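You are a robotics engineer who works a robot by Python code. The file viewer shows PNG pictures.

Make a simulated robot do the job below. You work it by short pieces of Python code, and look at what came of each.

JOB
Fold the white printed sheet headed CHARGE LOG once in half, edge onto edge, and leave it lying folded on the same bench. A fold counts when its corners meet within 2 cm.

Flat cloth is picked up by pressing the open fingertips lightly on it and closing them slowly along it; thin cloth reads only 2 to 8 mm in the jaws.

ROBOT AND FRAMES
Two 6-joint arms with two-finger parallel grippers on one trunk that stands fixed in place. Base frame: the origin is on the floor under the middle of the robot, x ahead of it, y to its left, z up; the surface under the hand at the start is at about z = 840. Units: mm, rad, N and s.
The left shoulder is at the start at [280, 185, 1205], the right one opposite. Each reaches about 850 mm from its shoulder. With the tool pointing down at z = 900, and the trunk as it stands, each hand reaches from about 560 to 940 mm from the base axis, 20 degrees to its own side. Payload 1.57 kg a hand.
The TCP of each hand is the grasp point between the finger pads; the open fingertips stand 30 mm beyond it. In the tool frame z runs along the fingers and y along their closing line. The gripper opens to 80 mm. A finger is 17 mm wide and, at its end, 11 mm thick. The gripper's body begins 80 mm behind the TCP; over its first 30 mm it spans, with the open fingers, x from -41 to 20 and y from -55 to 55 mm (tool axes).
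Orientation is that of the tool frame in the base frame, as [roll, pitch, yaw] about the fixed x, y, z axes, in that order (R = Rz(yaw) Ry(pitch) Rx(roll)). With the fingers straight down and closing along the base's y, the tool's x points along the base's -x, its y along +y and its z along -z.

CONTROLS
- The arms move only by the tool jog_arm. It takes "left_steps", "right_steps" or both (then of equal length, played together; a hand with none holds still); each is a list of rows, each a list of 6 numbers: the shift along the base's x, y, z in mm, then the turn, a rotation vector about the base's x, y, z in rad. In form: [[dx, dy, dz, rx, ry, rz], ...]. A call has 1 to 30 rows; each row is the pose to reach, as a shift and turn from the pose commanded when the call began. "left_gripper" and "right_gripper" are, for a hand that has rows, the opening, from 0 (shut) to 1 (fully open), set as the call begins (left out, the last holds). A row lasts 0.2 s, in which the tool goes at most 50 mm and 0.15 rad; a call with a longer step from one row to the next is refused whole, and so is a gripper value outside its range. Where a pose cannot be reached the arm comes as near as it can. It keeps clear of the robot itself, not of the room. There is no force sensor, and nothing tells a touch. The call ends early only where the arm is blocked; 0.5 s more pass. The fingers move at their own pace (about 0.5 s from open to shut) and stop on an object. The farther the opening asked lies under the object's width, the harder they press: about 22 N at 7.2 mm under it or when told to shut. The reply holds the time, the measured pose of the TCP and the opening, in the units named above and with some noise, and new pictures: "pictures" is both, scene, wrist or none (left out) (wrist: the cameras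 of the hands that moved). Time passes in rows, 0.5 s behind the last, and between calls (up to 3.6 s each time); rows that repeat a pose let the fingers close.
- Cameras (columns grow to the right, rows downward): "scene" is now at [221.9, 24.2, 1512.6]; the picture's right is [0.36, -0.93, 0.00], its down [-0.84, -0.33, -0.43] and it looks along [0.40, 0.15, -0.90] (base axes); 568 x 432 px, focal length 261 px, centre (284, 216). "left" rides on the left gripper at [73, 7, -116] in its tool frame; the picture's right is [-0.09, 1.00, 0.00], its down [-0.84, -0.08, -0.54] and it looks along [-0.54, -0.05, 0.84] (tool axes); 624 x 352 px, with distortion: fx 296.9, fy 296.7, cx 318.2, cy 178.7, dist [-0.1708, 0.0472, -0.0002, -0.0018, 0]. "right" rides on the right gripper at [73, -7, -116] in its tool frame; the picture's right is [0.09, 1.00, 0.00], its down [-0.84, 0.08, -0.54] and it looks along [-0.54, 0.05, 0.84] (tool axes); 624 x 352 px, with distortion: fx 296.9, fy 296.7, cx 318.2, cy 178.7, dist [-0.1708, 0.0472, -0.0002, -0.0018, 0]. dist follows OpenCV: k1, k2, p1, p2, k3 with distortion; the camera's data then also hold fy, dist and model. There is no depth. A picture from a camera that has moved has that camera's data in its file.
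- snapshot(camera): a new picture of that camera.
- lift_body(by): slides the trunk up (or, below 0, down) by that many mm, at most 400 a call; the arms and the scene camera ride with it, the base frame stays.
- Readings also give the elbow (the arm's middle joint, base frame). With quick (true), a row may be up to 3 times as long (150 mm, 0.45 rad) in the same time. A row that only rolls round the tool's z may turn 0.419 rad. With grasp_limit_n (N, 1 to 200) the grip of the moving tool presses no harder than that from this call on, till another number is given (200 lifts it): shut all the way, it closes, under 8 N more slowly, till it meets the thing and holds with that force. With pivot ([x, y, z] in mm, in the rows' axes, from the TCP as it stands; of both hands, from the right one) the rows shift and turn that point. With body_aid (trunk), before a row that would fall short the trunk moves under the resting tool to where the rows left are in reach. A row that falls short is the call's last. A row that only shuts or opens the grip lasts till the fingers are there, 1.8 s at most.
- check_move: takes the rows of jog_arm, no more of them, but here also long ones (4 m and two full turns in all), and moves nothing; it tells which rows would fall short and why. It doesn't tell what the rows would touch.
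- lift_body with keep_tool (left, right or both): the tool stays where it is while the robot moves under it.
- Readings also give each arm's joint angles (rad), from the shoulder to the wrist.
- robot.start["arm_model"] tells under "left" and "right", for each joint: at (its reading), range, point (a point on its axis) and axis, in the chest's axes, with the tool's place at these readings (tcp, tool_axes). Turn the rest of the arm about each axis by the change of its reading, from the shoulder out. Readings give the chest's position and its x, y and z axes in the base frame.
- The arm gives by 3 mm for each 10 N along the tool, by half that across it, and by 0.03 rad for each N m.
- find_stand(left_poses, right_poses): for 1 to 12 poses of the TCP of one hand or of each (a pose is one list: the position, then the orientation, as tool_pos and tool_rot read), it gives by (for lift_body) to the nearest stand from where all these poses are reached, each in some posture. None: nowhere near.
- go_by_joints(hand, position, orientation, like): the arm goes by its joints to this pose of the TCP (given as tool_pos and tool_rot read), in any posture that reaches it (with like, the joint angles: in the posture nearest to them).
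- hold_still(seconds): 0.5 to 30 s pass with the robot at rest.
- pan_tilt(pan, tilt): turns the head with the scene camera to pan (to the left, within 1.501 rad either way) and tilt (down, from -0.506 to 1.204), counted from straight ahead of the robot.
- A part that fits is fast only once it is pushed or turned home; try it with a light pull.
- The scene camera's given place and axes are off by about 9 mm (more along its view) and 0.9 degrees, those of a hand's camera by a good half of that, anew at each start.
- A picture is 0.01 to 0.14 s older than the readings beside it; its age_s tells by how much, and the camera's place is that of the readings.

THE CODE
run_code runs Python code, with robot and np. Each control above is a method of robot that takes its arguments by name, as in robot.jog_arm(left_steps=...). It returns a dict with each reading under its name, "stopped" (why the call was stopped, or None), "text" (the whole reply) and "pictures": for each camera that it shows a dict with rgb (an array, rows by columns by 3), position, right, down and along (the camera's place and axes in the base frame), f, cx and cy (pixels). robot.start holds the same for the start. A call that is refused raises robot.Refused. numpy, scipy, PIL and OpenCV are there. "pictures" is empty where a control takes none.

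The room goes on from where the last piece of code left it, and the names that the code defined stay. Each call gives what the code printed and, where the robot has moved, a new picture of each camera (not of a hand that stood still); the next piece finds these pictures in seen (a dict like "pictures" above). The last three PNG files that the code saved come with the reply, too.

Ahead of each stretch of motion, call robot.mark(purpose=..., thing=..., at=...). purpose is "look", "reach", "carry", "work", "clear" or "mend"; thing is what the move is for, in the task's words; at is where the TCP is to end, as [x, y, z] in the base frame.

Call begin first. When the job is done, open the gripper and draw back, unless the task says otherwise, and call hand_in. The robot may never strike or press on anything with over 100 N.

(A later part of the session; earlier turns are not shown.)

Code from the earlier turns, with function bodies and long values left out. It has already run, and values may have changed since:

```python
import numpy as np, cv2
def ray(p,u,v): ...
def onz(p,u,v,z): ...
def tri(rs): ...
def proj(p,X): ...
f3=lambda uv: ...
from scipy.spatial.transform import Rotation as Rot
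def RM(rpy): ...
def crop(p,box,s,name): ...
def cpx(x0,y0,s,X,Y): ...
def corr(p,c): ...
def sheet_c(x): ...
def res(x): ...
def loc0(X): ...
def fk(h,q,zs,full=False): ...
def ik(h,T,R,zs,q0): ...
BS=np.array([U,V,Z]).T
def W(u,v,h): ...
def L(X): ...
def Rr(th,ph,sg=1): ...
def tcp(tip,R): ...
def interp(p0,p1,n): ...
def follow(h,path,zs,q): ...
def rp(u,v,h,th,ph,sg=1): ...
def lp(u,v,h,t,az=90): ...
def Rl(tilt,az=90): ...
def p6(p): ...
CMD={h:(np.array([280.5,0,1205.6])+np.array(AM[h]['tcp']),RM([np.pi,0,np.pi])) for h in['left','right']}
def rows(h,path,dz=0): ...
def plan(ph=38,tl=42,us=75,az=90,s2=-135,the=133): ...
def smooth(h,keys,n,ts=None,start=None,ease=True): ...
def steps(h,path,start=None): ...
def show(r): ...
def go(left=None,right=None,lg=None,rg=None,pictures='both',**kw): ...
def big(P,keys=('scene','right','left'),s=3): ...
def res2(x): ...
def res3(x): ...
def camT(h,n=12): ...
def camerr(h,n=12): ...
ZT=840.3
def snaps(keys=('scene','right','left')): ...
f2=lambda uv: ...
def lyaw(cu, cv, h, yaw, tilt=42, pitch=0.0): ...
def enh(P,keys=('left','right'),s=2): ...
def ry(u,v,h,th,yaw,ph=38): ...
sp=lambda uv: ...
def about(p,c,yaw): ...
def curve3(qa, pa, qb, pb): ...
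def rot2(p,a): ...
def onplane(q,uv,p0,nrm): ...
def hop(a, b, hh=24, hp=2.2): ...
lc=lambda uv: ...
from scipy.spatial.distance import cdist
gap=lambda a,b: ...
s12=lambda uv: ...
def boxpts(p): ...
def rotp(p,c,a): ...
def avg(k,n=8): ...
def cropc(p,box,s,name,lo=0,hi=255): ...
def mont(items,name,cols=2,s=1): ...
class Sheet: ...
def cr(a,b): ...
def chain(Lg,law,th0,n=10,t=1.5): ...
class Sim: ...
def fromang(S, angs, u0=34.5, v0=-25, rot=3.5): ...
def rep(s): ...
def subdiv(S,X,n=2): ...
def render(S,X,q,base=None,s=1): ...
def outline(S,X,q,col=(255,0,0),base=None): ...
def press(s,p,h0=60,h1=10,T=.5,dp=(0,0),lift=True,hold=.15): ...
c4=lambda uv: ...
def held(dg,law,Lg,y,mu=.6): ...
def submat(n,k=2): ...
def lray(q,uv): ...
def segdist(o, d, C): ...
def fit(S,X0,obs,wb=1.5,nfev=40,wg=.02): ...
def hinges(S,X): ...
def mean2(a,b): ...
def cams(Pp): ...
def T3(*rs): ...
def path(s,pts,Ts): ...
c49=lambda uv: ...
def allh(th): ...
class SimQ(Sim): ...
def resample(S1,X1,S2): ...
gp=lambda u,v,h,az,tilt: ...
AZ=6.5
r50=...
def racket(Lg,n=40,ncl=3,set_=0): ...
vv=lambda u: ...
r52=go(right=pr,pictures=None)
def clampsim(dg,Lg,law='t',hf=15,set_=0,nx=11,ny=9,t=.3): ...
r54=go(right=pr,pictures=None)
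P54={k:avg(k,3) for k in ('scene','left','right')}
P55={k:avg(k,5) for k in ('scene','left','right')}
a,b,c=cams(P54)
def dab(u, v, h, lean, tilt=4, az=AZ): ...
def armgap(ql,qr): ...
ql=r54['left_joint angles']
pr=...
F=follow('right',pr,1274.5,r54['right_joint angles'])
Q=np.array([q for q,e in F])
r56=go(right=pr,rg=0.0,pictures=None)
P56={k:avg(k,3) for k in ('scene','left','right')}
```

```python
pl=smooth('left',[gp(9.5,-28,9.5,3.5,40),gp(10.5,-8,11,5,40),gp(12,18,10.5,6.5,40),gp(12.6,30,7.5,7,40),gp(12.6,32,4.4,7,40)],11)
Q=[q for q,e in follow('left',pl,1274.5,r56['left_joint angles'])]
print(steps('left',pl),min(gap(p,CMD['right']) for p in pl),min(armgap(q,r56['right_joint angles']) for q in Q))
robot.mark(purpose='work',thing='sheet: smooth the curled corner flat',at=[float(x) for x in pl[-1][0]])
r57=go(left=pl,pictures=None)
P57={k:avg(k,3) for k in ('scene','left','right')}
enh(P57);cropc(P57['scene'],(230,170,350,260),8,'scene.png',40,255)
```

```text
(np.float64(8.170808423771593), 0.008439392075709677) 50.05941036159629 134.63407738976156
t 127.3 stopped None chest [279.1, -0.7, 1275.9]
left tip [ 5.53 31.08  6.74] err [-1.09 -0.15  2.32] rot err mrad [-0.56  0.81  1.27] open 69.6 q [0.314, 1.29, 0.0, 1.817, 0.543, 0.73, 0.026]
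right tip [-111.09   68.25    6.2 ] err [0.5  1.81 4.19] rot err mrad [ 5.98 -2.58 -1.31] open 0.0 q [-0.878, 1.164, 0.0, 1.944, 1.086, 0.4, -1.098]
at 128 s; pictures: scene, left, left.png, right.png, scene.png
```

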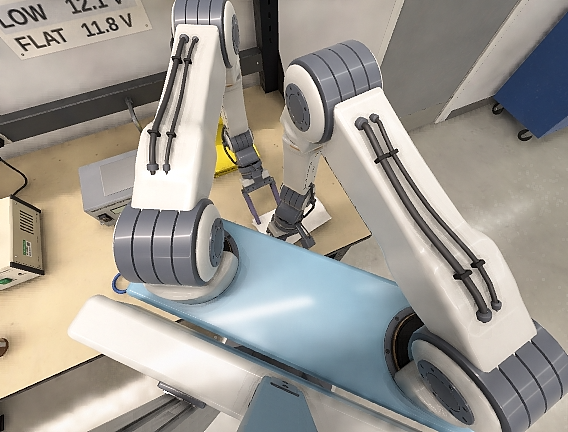

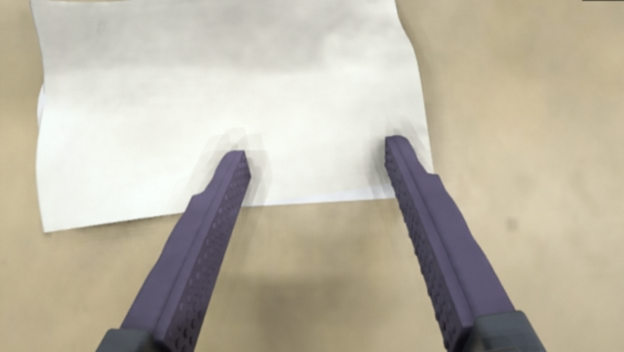

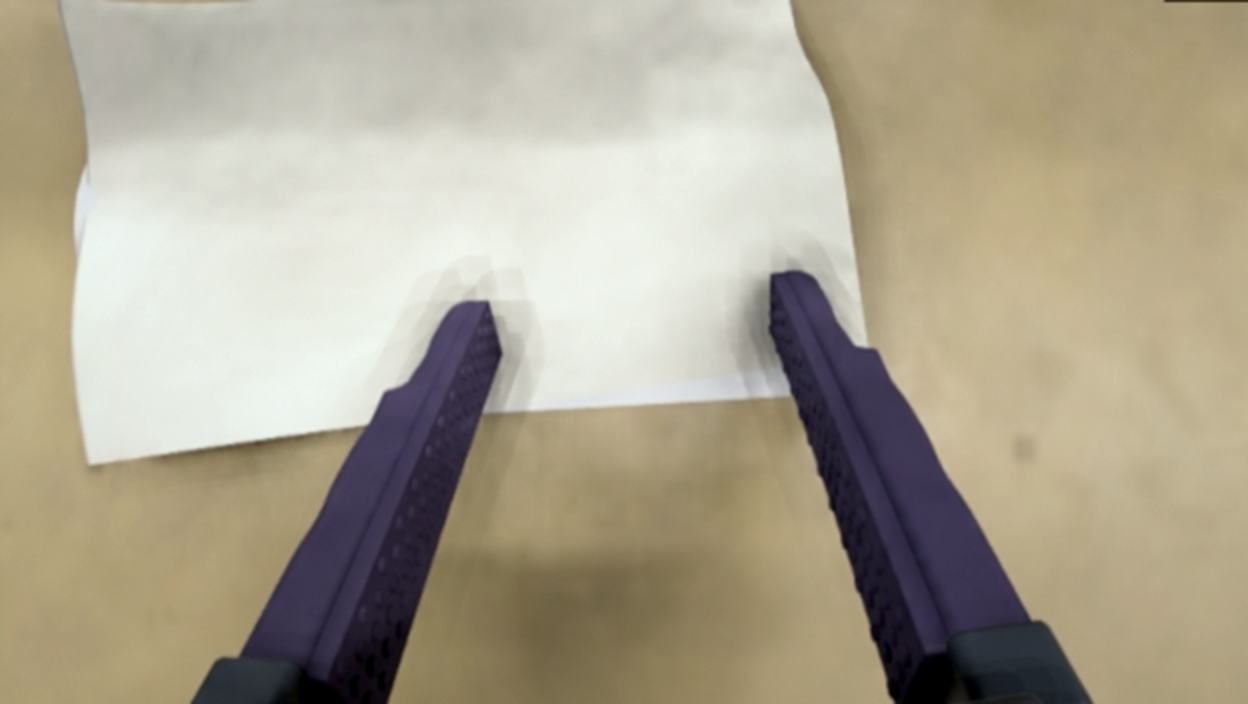

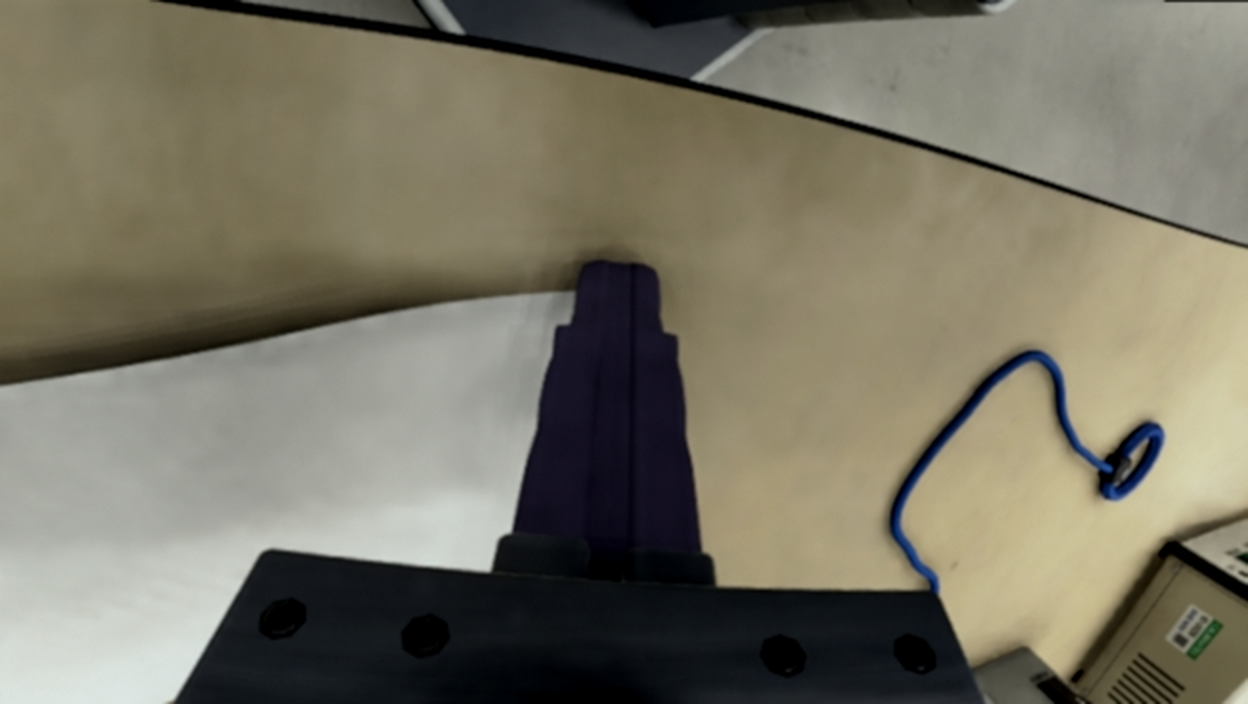

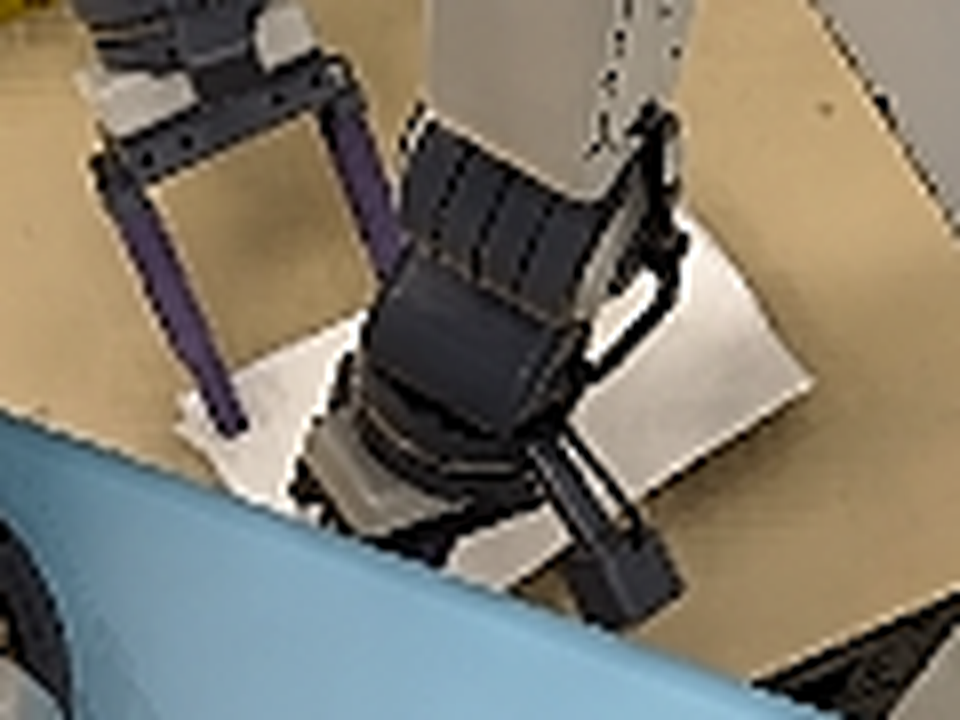

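```python
a,b,c=cams(P57)
for nm,x in(('C',(89,465)),('farT',(360,427)),('far',(490,413)),('farB',(780,397)),('farT',(750,374)),('leftT',(866,340))): print(nm,[np.round(L(onz(a,*f2(x),ZT+h))) for h in(1,10)])
print('A,D scene',np.round(L(onz(c,*sp((178,403)),ZT+1))),np.round(L(onz(c,*sp((172,428)),ZT+1))))
print('fold R',np.round(L(onz(c,*sp((816,381)),ZT+30))),curve3(c,[sp((816,381))],a,[f2(x) for x in[(87,150),(76,70),(61,0),(55,-25)]]))
cropc(P57['scene'],(245,205,275,235),28,'m1.png',100,255)
cropc(P57['left'],(340,20,470,220),6,'m2.png',100,255)
```

```text
C [array([  56., -139.,    1.]), array([  55., -128.,   10.])]
farT [array([ 38., -42.,   1.]), array([ 38., -37.,  10.])]
far [array([32., -5.,  1.]), array([32., -2., 10.])]
farB [array([25., 71.,  1.]), array([25., 69., 10.])]
farT [array([19., 63.,  1.]), array([20., 62., 10.])]
leftT [array([ 9., 94.,  1.]), array([10., 91., 10.])]
A,D scene [20. 88.  1.] [11. 94.  1.]
fold R [ -75. -137.   30.] [(array([ -75.81, -135.72,   33.14]), 0.0)]
at 128 s; pictures: m1.png, m2.png
```

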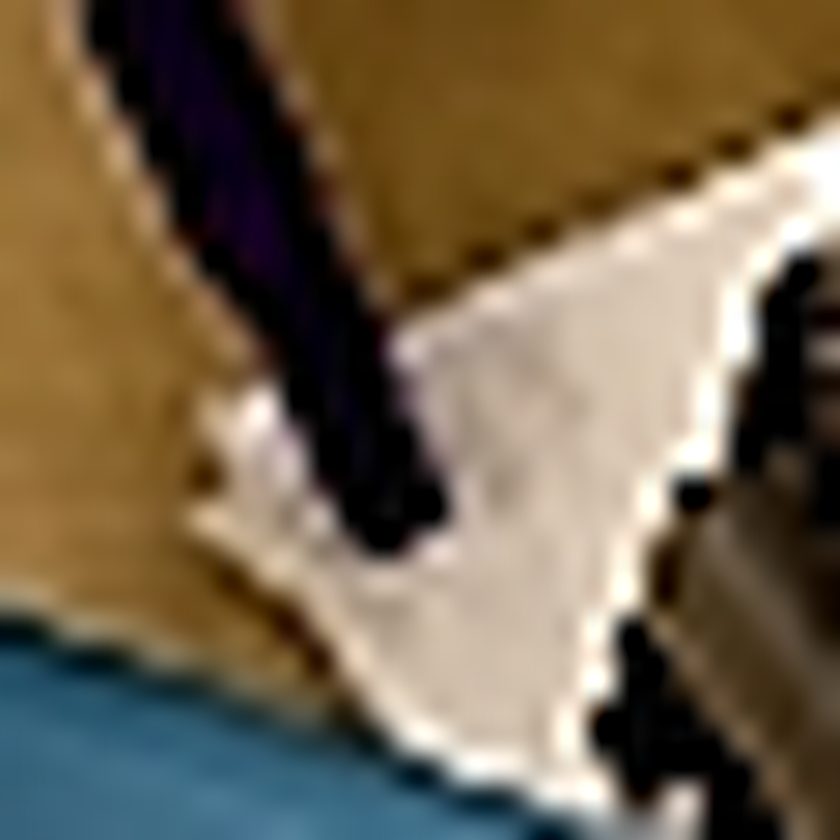

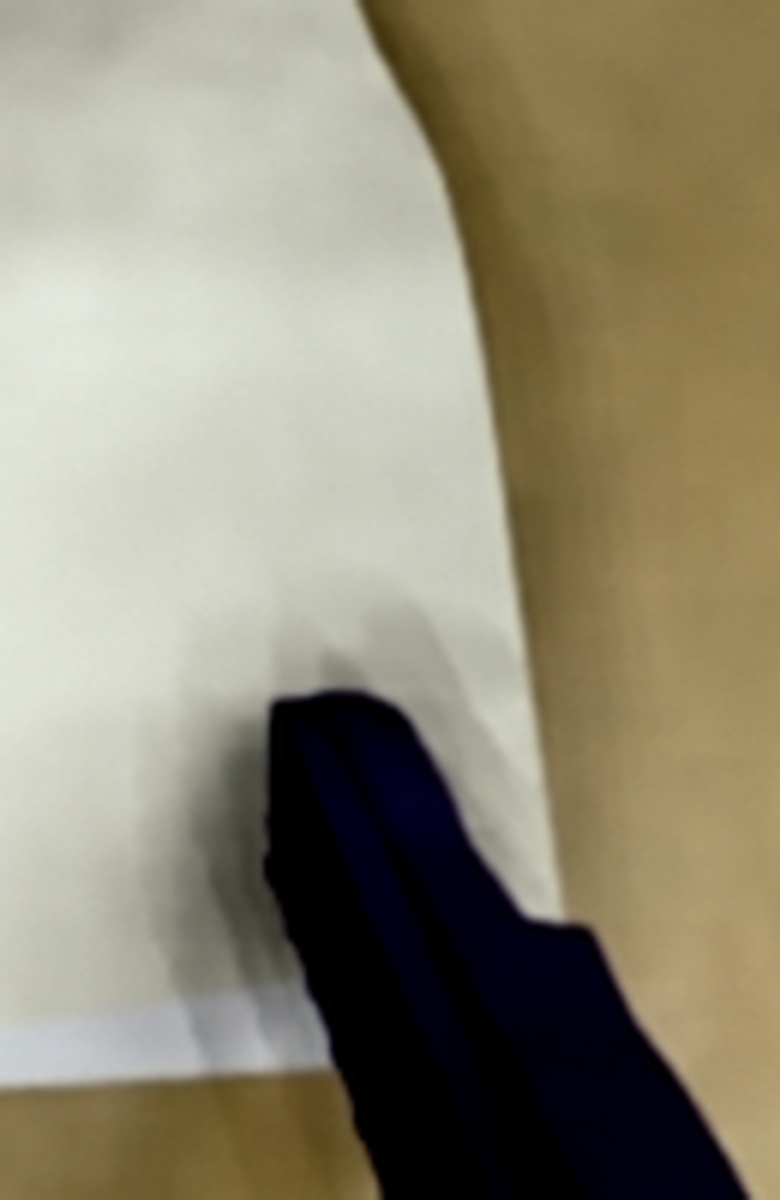

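```python
pl=[gp(12.6,32,7.4,7,40)]+smooth('left',[gp(18,24,7.6,2,40)],4,start=gp(12.6,32,7.4,7,40))+[gp(18,24,5.8,2,40),gp(18,24,4.8,2,40)]
print(steps('left',pl),min(gap(p,CMD['right']) for p in pl))
robot.mark(purpose='mend',thing='sheet: slide the upper edge onto the lower edge',at=[float(x) for x in pl[-1][0]])
r58=go(left=pl,pictures=None)
P58={k:avg(k,3) for k in ('scene','left','right')}
enh(P58);cropc(P58['scene'],(230,170,350,260),8,'scene.png',40,255)
```

```text
(np.float64(3.1698867323802364), 0.025907231084291008) 54.05808944239081
t 129.9 stopped None chest [279.1, -0.6, 1275.8]
left tip [12.4  24.24  5.95] err [0.55 0.53 1.02] rot err mrad [-1.46  6.82  2.18] open 70.0 q [0.272, 1.302, 0.0, 1.747, 0.469, 0.785, 0.065]
right tip [-111.05   68.05    6.16] err [0.57 1.74 4.19] rot err mrad [ 1.91 -2.25  1.27] open 0.0 q [-0.878, 1.164, 0.0, 1.946, 1.086, 0.398, -1.098]
at 130 s; pictures: scene, left, left.png, right.png, scene.png
```

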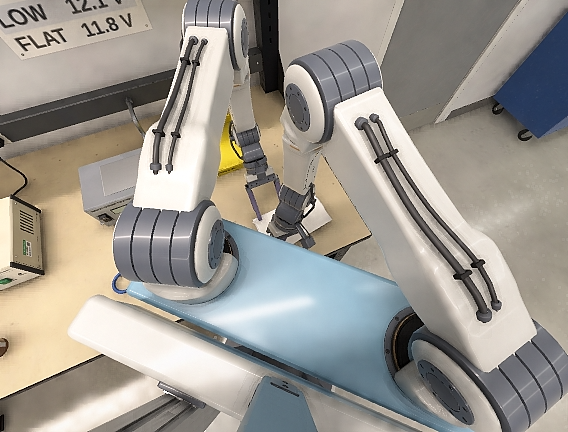

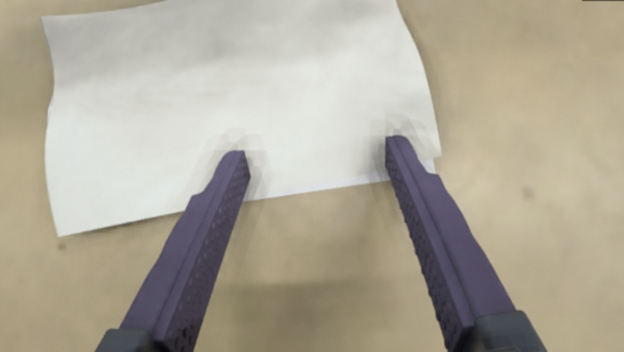

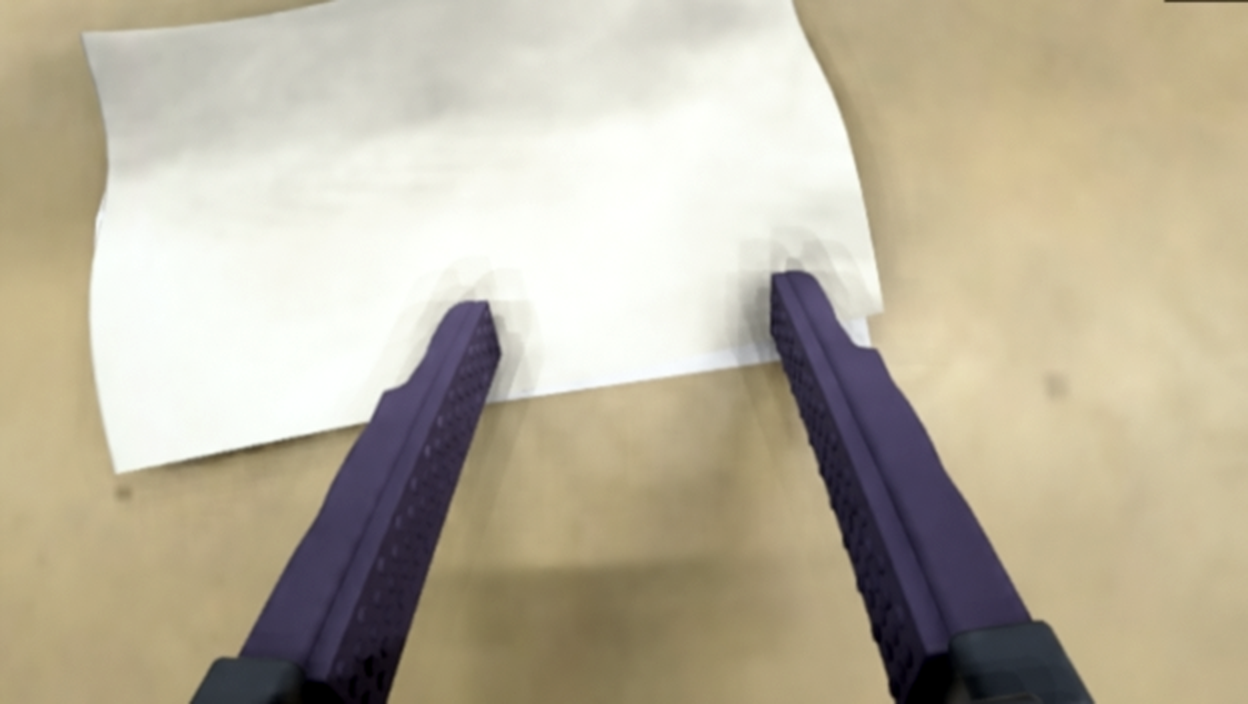

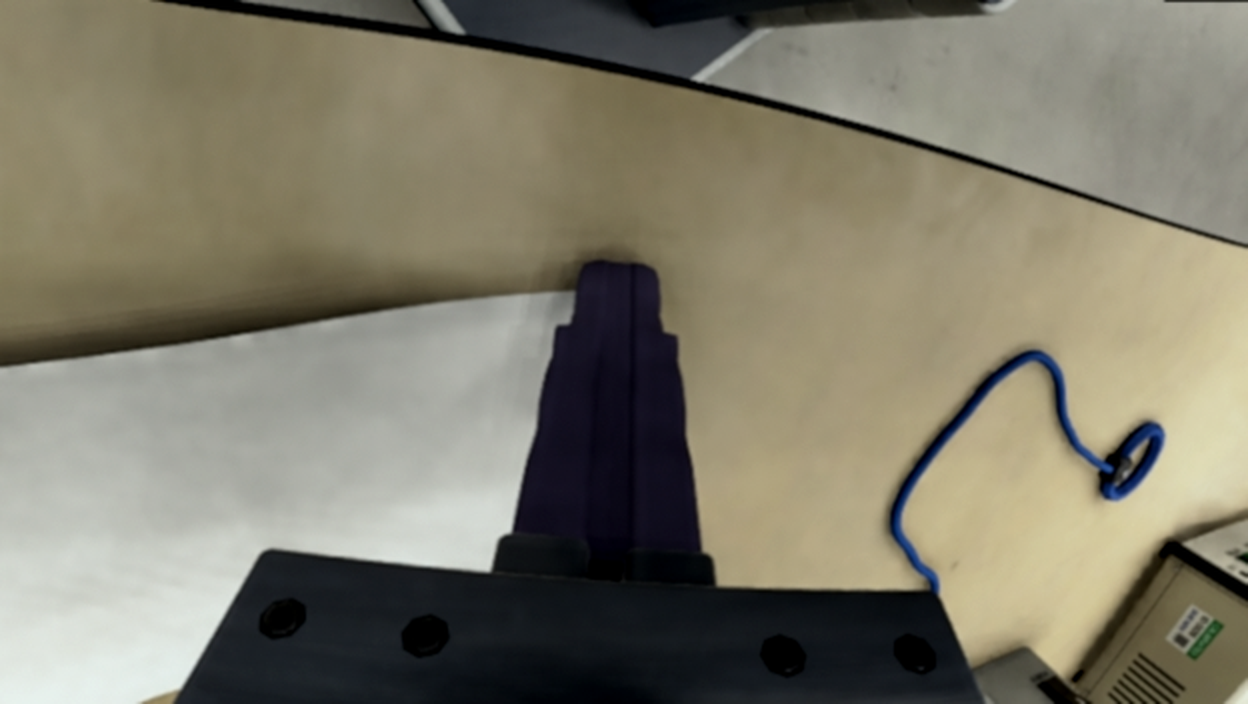

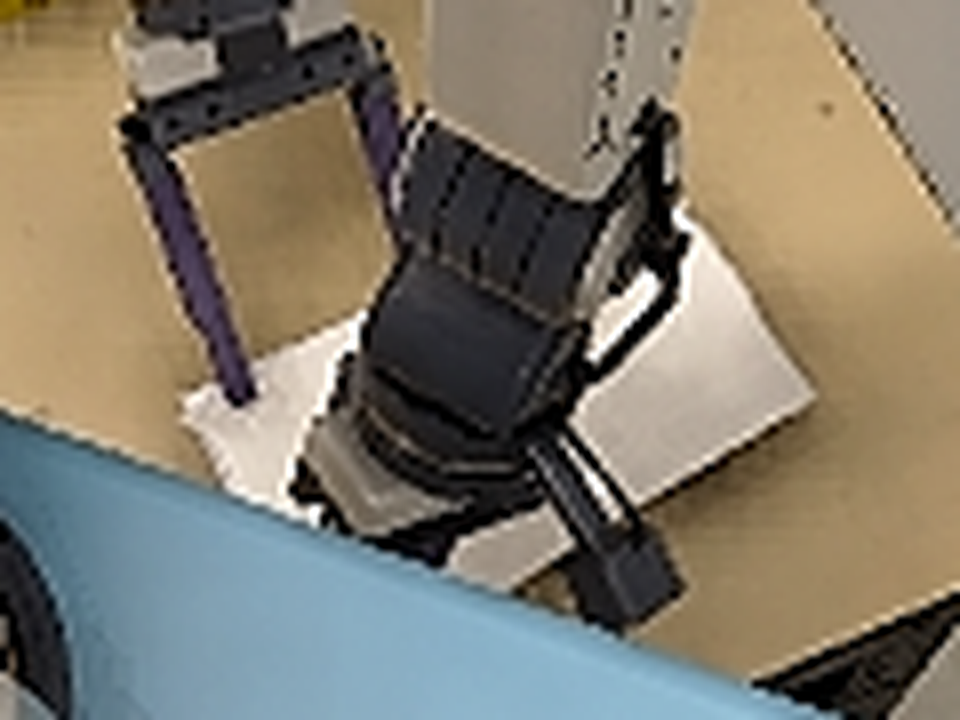

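```python
robot.mark(purpose='work',thing='sheet: hold the crease and the corner down till they set',at=[float(x) for x in CMD['left'][0]])
r=robot.hold_still(seconds=25.0)
P59={k:avg(k,4) for k in ('scene','left','right')}
a,b,c=cams(P59)
Dp=L(onz(a,*f2((884,312)),ZT+2));print('D',Dp,'A edge',L(onz(a,*f2((870,340)),ZT+1)))
for h in(1,6,12,18):
    p=L(onz(a,*f2((116,473)),ZT+h));print('C',np.round(p),round(np.linalg.norm(p-Dp)))
mont([('before hold',P58['left']['rgb']),('after',P59['left']['rgb']),('before hold',P58['right']['rgb']),('after',P59['right']['rgb'])],'m1.png')
cropc(P59['left'],(20,0,220,250),5,'m2.png',100,255)
```

```text
D [15.05 91.62  2.  ] A edge [22.18 87.39  1.  ]
C [  51. -140.    1.] 234
C [  51. -134.    6.] 228
C [  51. -127.   12.] 222
C [  51. -120.   18.] 215
at 155 s; pictures: scene, m1.png, m2.png
```

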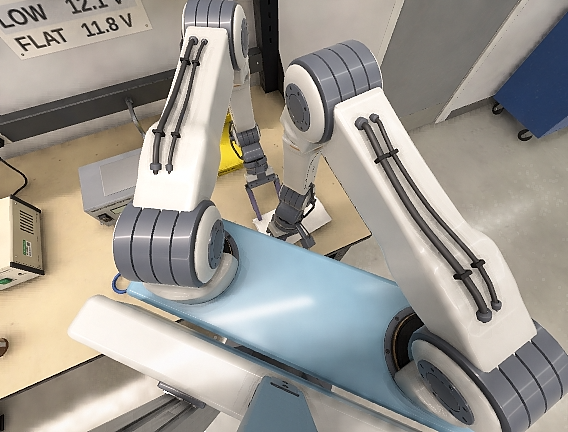

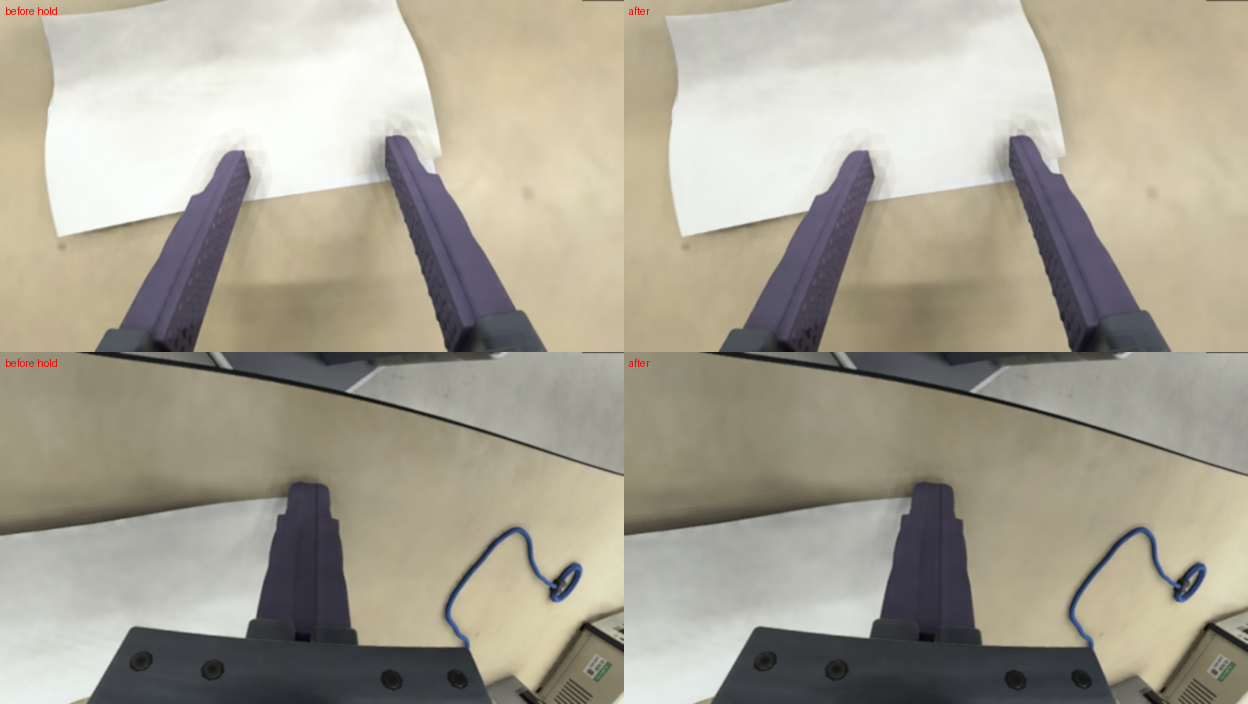

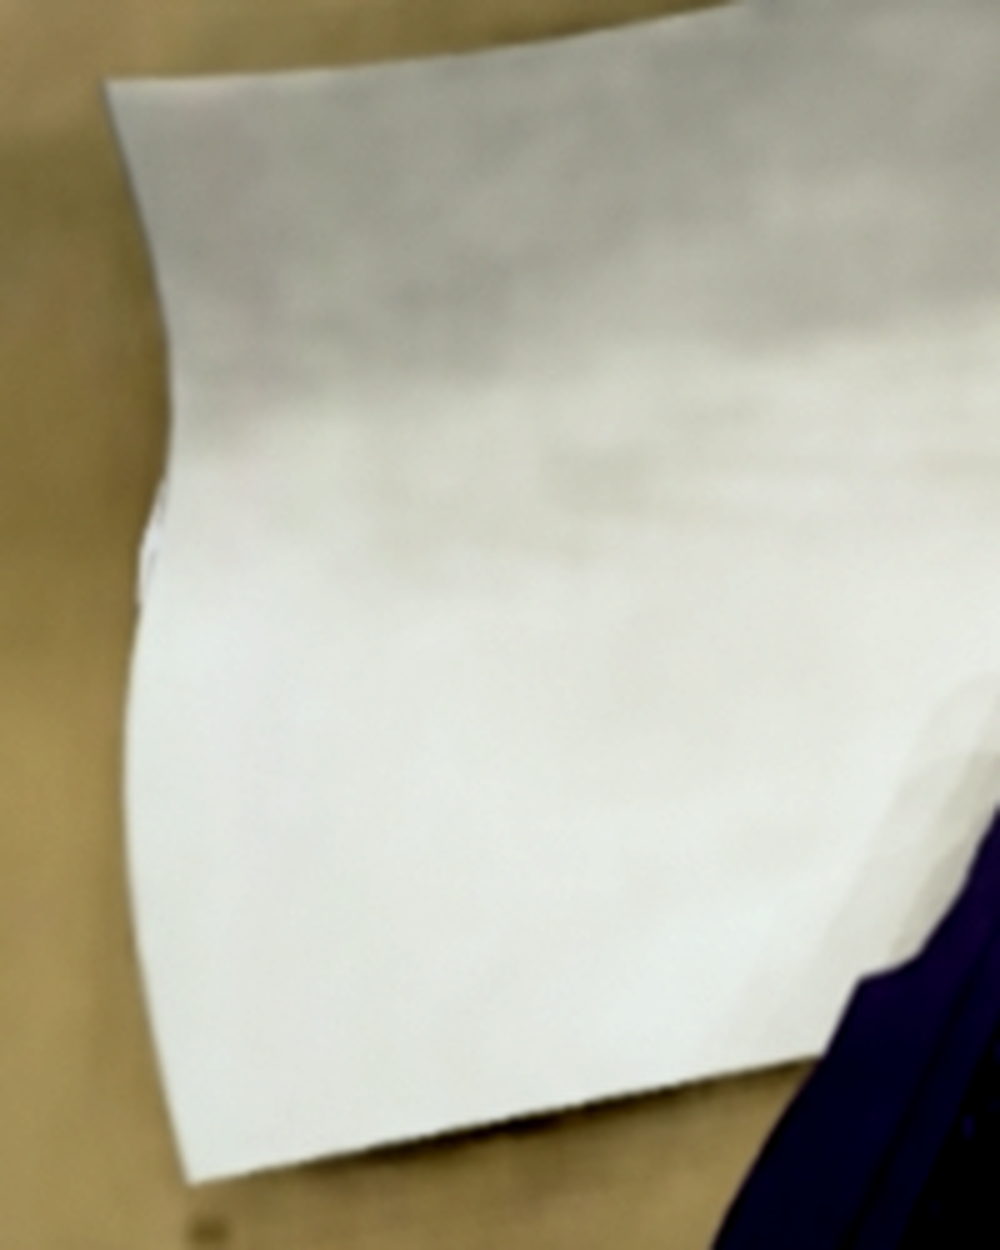

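```python
pr=[dab(-110.5,56,h,20,9) for h in(1.5,6)]+smooth('right',[dab(-111,55,32,20,9),dab(-106,35,60,21,9),dab(-88,-60,72,24,9),dab(-80,-110,66,26,9)],13,start=dab(-110.5,56,6,20,9))
print(steps('right',pr),min(gap(CMD['left'],p) for p in pr))
robot.mark(purpose='clear',thing='fold of the sheet: lift off the crease',at=[float(x) for x in pr[-1][0]])
r60=go(right=pr,pictures=None)
P60={k:avg(k,4) for k in ('scene','left','right')}
enh(P60);cropc(P60['scene'],(230,170,350,260),8,'scene.png',40,255)
```

```text
(np.float64(21.564360358698618), 0.011210043453740891) 56.64966708913595
t 158.4 stopped None chest [279.3, -0.6, 1275.7]
left tip [12.54 24.28  5.95] err [0.69 0.53 1.02] rot err mrad [-0.7   6.85  1.54] open 70.0 q [0.272, 1.302, 0.0, 1.745, 0.469, 0.789, 0.065]
right tip [-81.17 -98.17  70.21] err [-0.09  2.12 -0.55] rot err mrad [-5.13  0.01 -2.99] open 0.0 q [-0.403, 1.049, 0.0, 1.815, 0.51, 0.7, -0.958]
at 158 s; pictures: scene, right, left.png, right.png, scene.png
```

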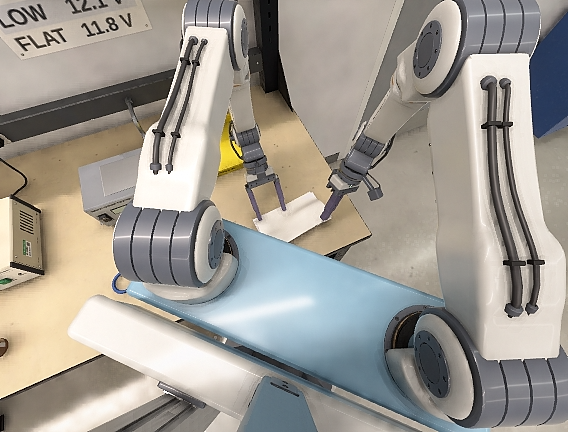

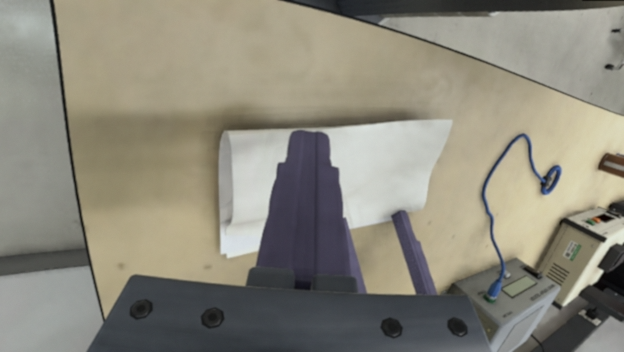

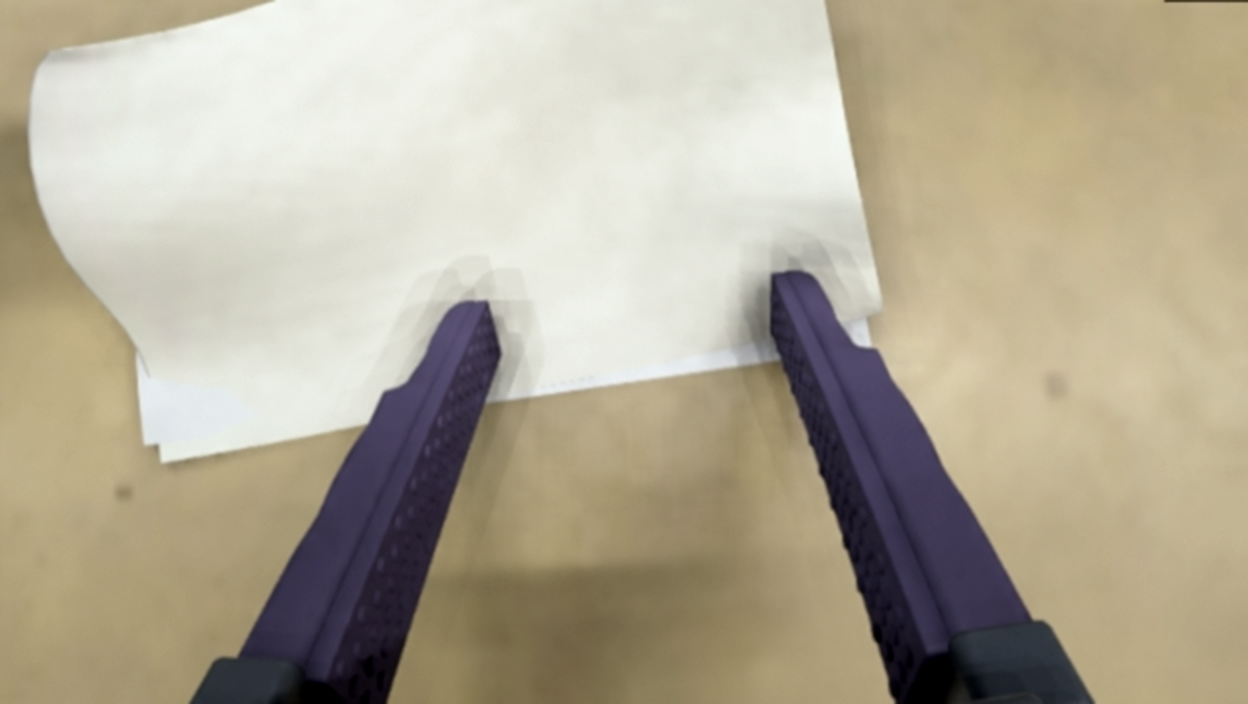

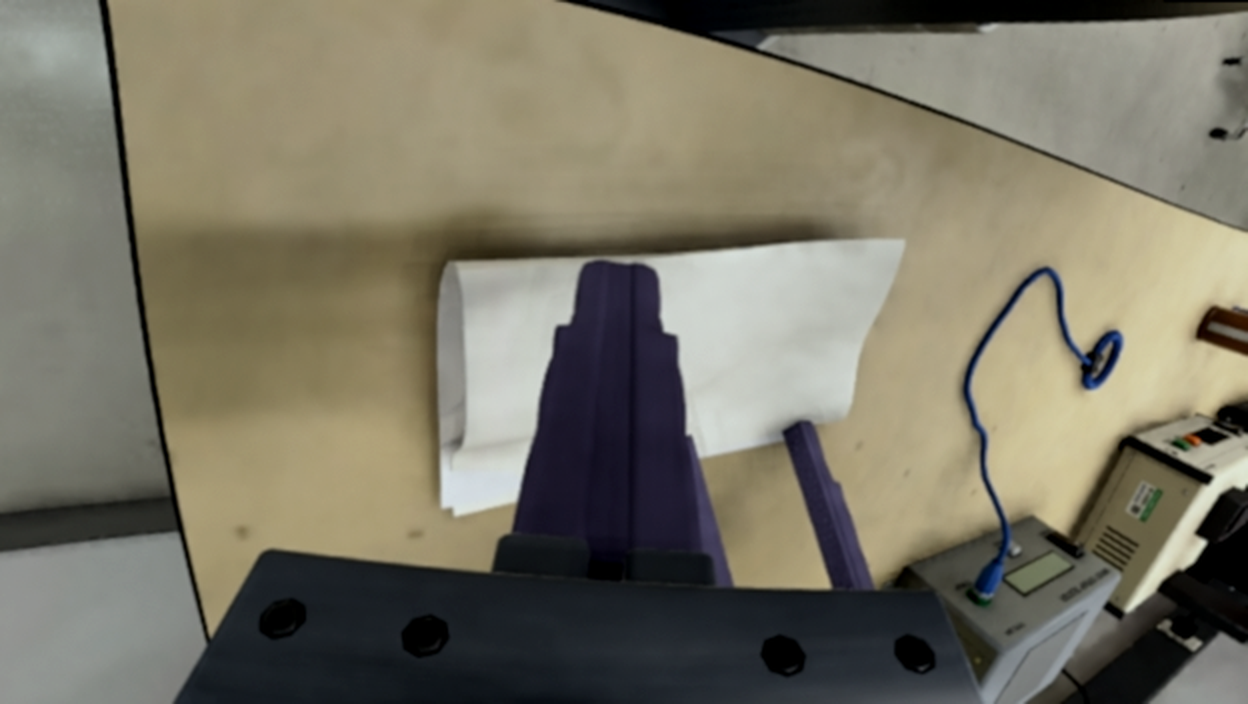

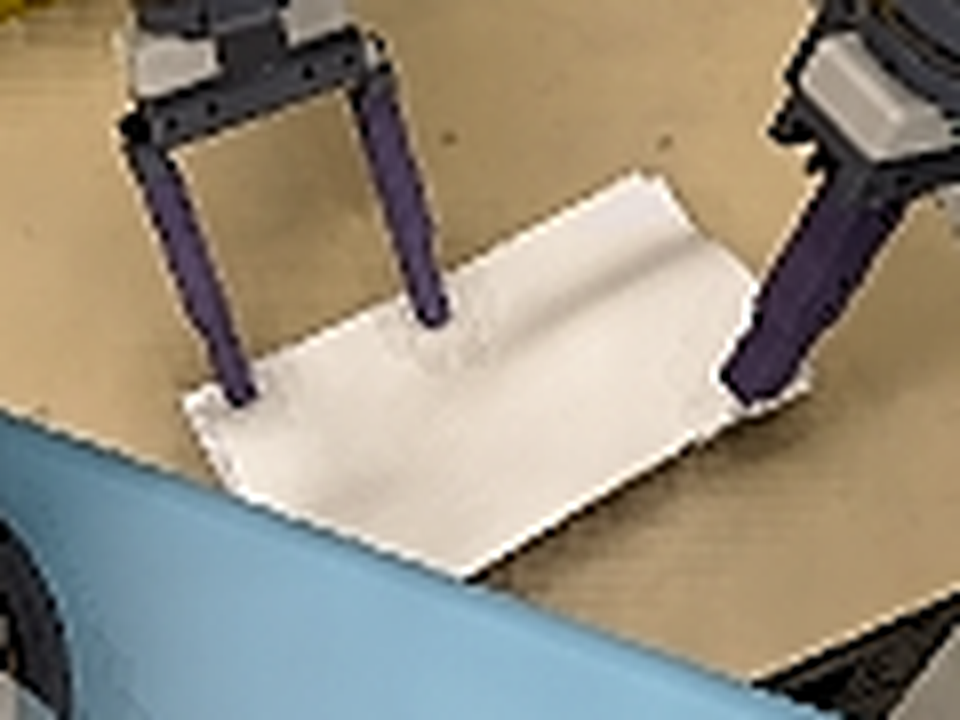

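```python
R8=avg('right',12);cropc(R8,(205,105,465,270),5,'m1.png',90,235)
a,b,c=cams(P60);print(L(b['position']))
print('C',T3((a,f2((161,462))),(b,f2((455,515)))),'B',T3((a,f2((144,445))),(b,f2((442,508)))))
print('foldR',T3((a,f2((48,52))),(b,f2((452,262)))))
print('foldL',[np.round(L(onz(b,*f2((905,240)),ZT+h))) for h in(1,10,20,30)])
print('top right edge');print([np.round(p).tolist() for p,e in curve3(a,[f2(x) for x in[(35,75),(28,130),(38,200),(70,265),(115,320),(148,372)]],b,[f2(x) for x in[(452,262),(458,275),(464,320),(467,380),(465,430),(458,450),(452,465),(455,515)]])])
print('left edge');print([(np.round(p).tolist(),e) for p,e in curve3(a,[f2(x) for x in[(825,2),(838,80),(855,175),(870,250),(883,310)]],b,[f2(x) for x in[(905,240),(893,285),(872,325),(858,360),(853,395),(848,415)]])])
print('fold');print([(np.round(p).tolist(),e) for p,e in curve3(a,[f2(x) for x in[(100,42),(160,33),(220,18),(272,2)]],b,[f2(x) for x in[(452,262),(580,258),(660,254),(800,241),(905,240)]])])
```

```text
[-121.54 -176.86  213.88]
C (array([  47.4, -122.8,    1.9]), [0.2, 0.2]) B (array([  42.2, -128.9,    2.7]), [0.2, 0.2])
foldR (array([ -73.2, -139.9,   33.8]), [1.6, 1.6])
foldL [array([-98., 110.,   1.]), array([-99.,  98.,  10.]), array([-100.,   84.,   20.]), array([-101.,   71.,   30.])]
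top right edge
[[-60.0, -135.0, 40.0], [-42.0, -133.0, 41.0], [-23.0, -131.0, 39.0], [-8.0, -130.0, 30.0], [5.0, -128.0, 16.0], [20.0, -126.0, 5.0]]
left edge
[([-65.0, 79.0, 23.0], 0.0), ([-44.0, 81.0, 19.0], 0.1), ([-16.0, 80.0, 22.0], 0.0), ([1.0, 84.0, 20.0], 1.7), ([10.0, 92.0, 10.0], 6.6)]
fold
[([-75.0, -127.0, 32.0], 0.1), ([-76.0, -109.0, 30.0], 0.2), ([-78.0, -89.0, 29.0], 0.1), ([-80.0, -72.0, 29.0], 0.1)]
at 158 s; pictures: m1.png
```

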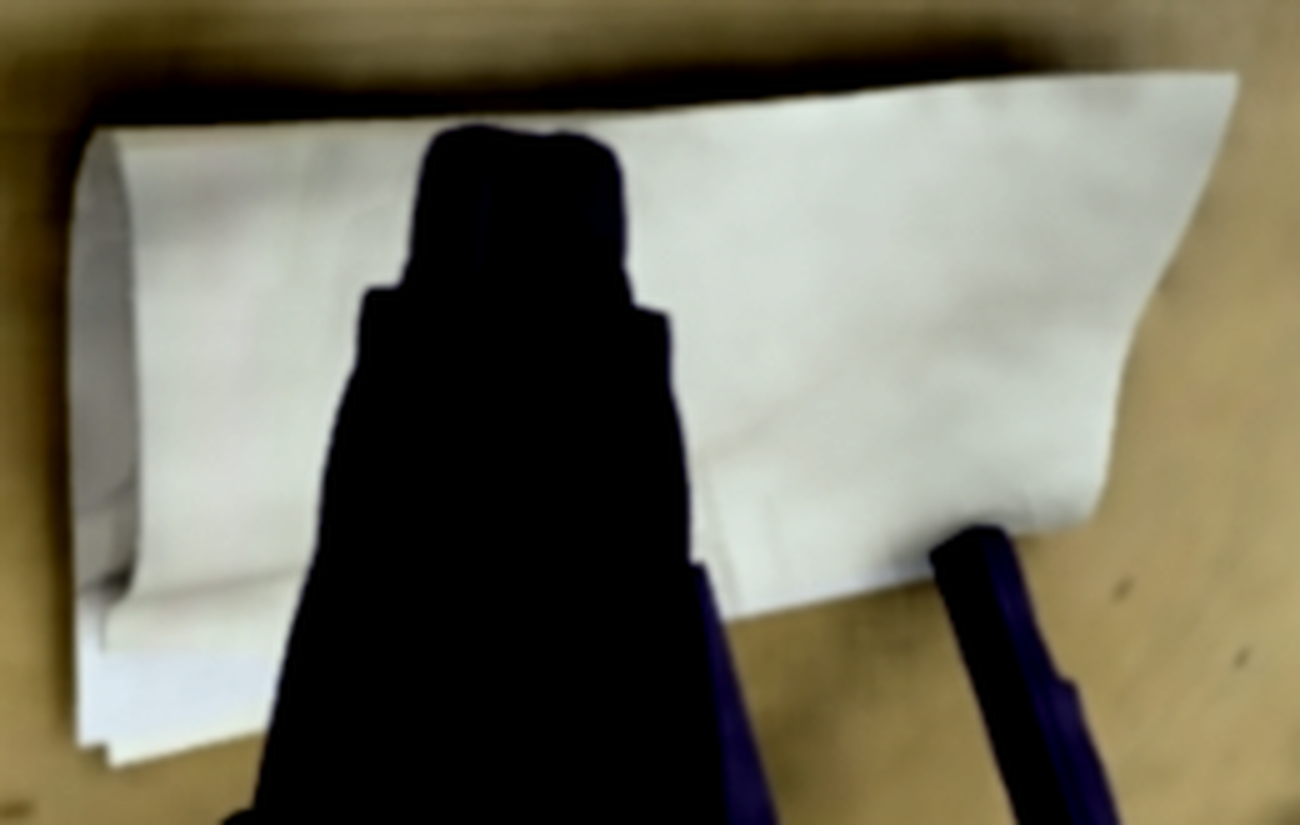

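```python
pl=[gp(18,24,h,2,40) for h in(6.2,8,11,14.5,18)]
robot.mark(purpose='clear',thing='sheet: ease off the folded edges',at=[float(x) for x in pl[-1][0]])
r61=go(left=pl,pictures=None)
P61={k:avg(k,4) for k in ('scene','left','right')}
enh(P61);cropc(P61['scene'],(230,170,350,260),8,'scene.png',40,255)
```

```text
t 159.8 stopped None chest [279.8, -0.7, 1272.8]
left tip [11.77 24.51 17.47] err [-0.17  0.79 -0.58] rot err mrad [-1.32  2.82  2.18] open 70.0 q [0.272, 1.267, 0.0, 1.778, 0.469, 0.785, 0.065]
right tip [-80.86 -98.21  70.08] err [ 0.19  2.13 -0.65] rot err mrad [-7.07 -0.34 -4.7 ] open 0.0 q [-0.403, 1.049, 0.0, 1.815, 0.51, 0.698, -0.956]
at 160 s; pictures: scene, left, left.png, right.png, scene.png
```

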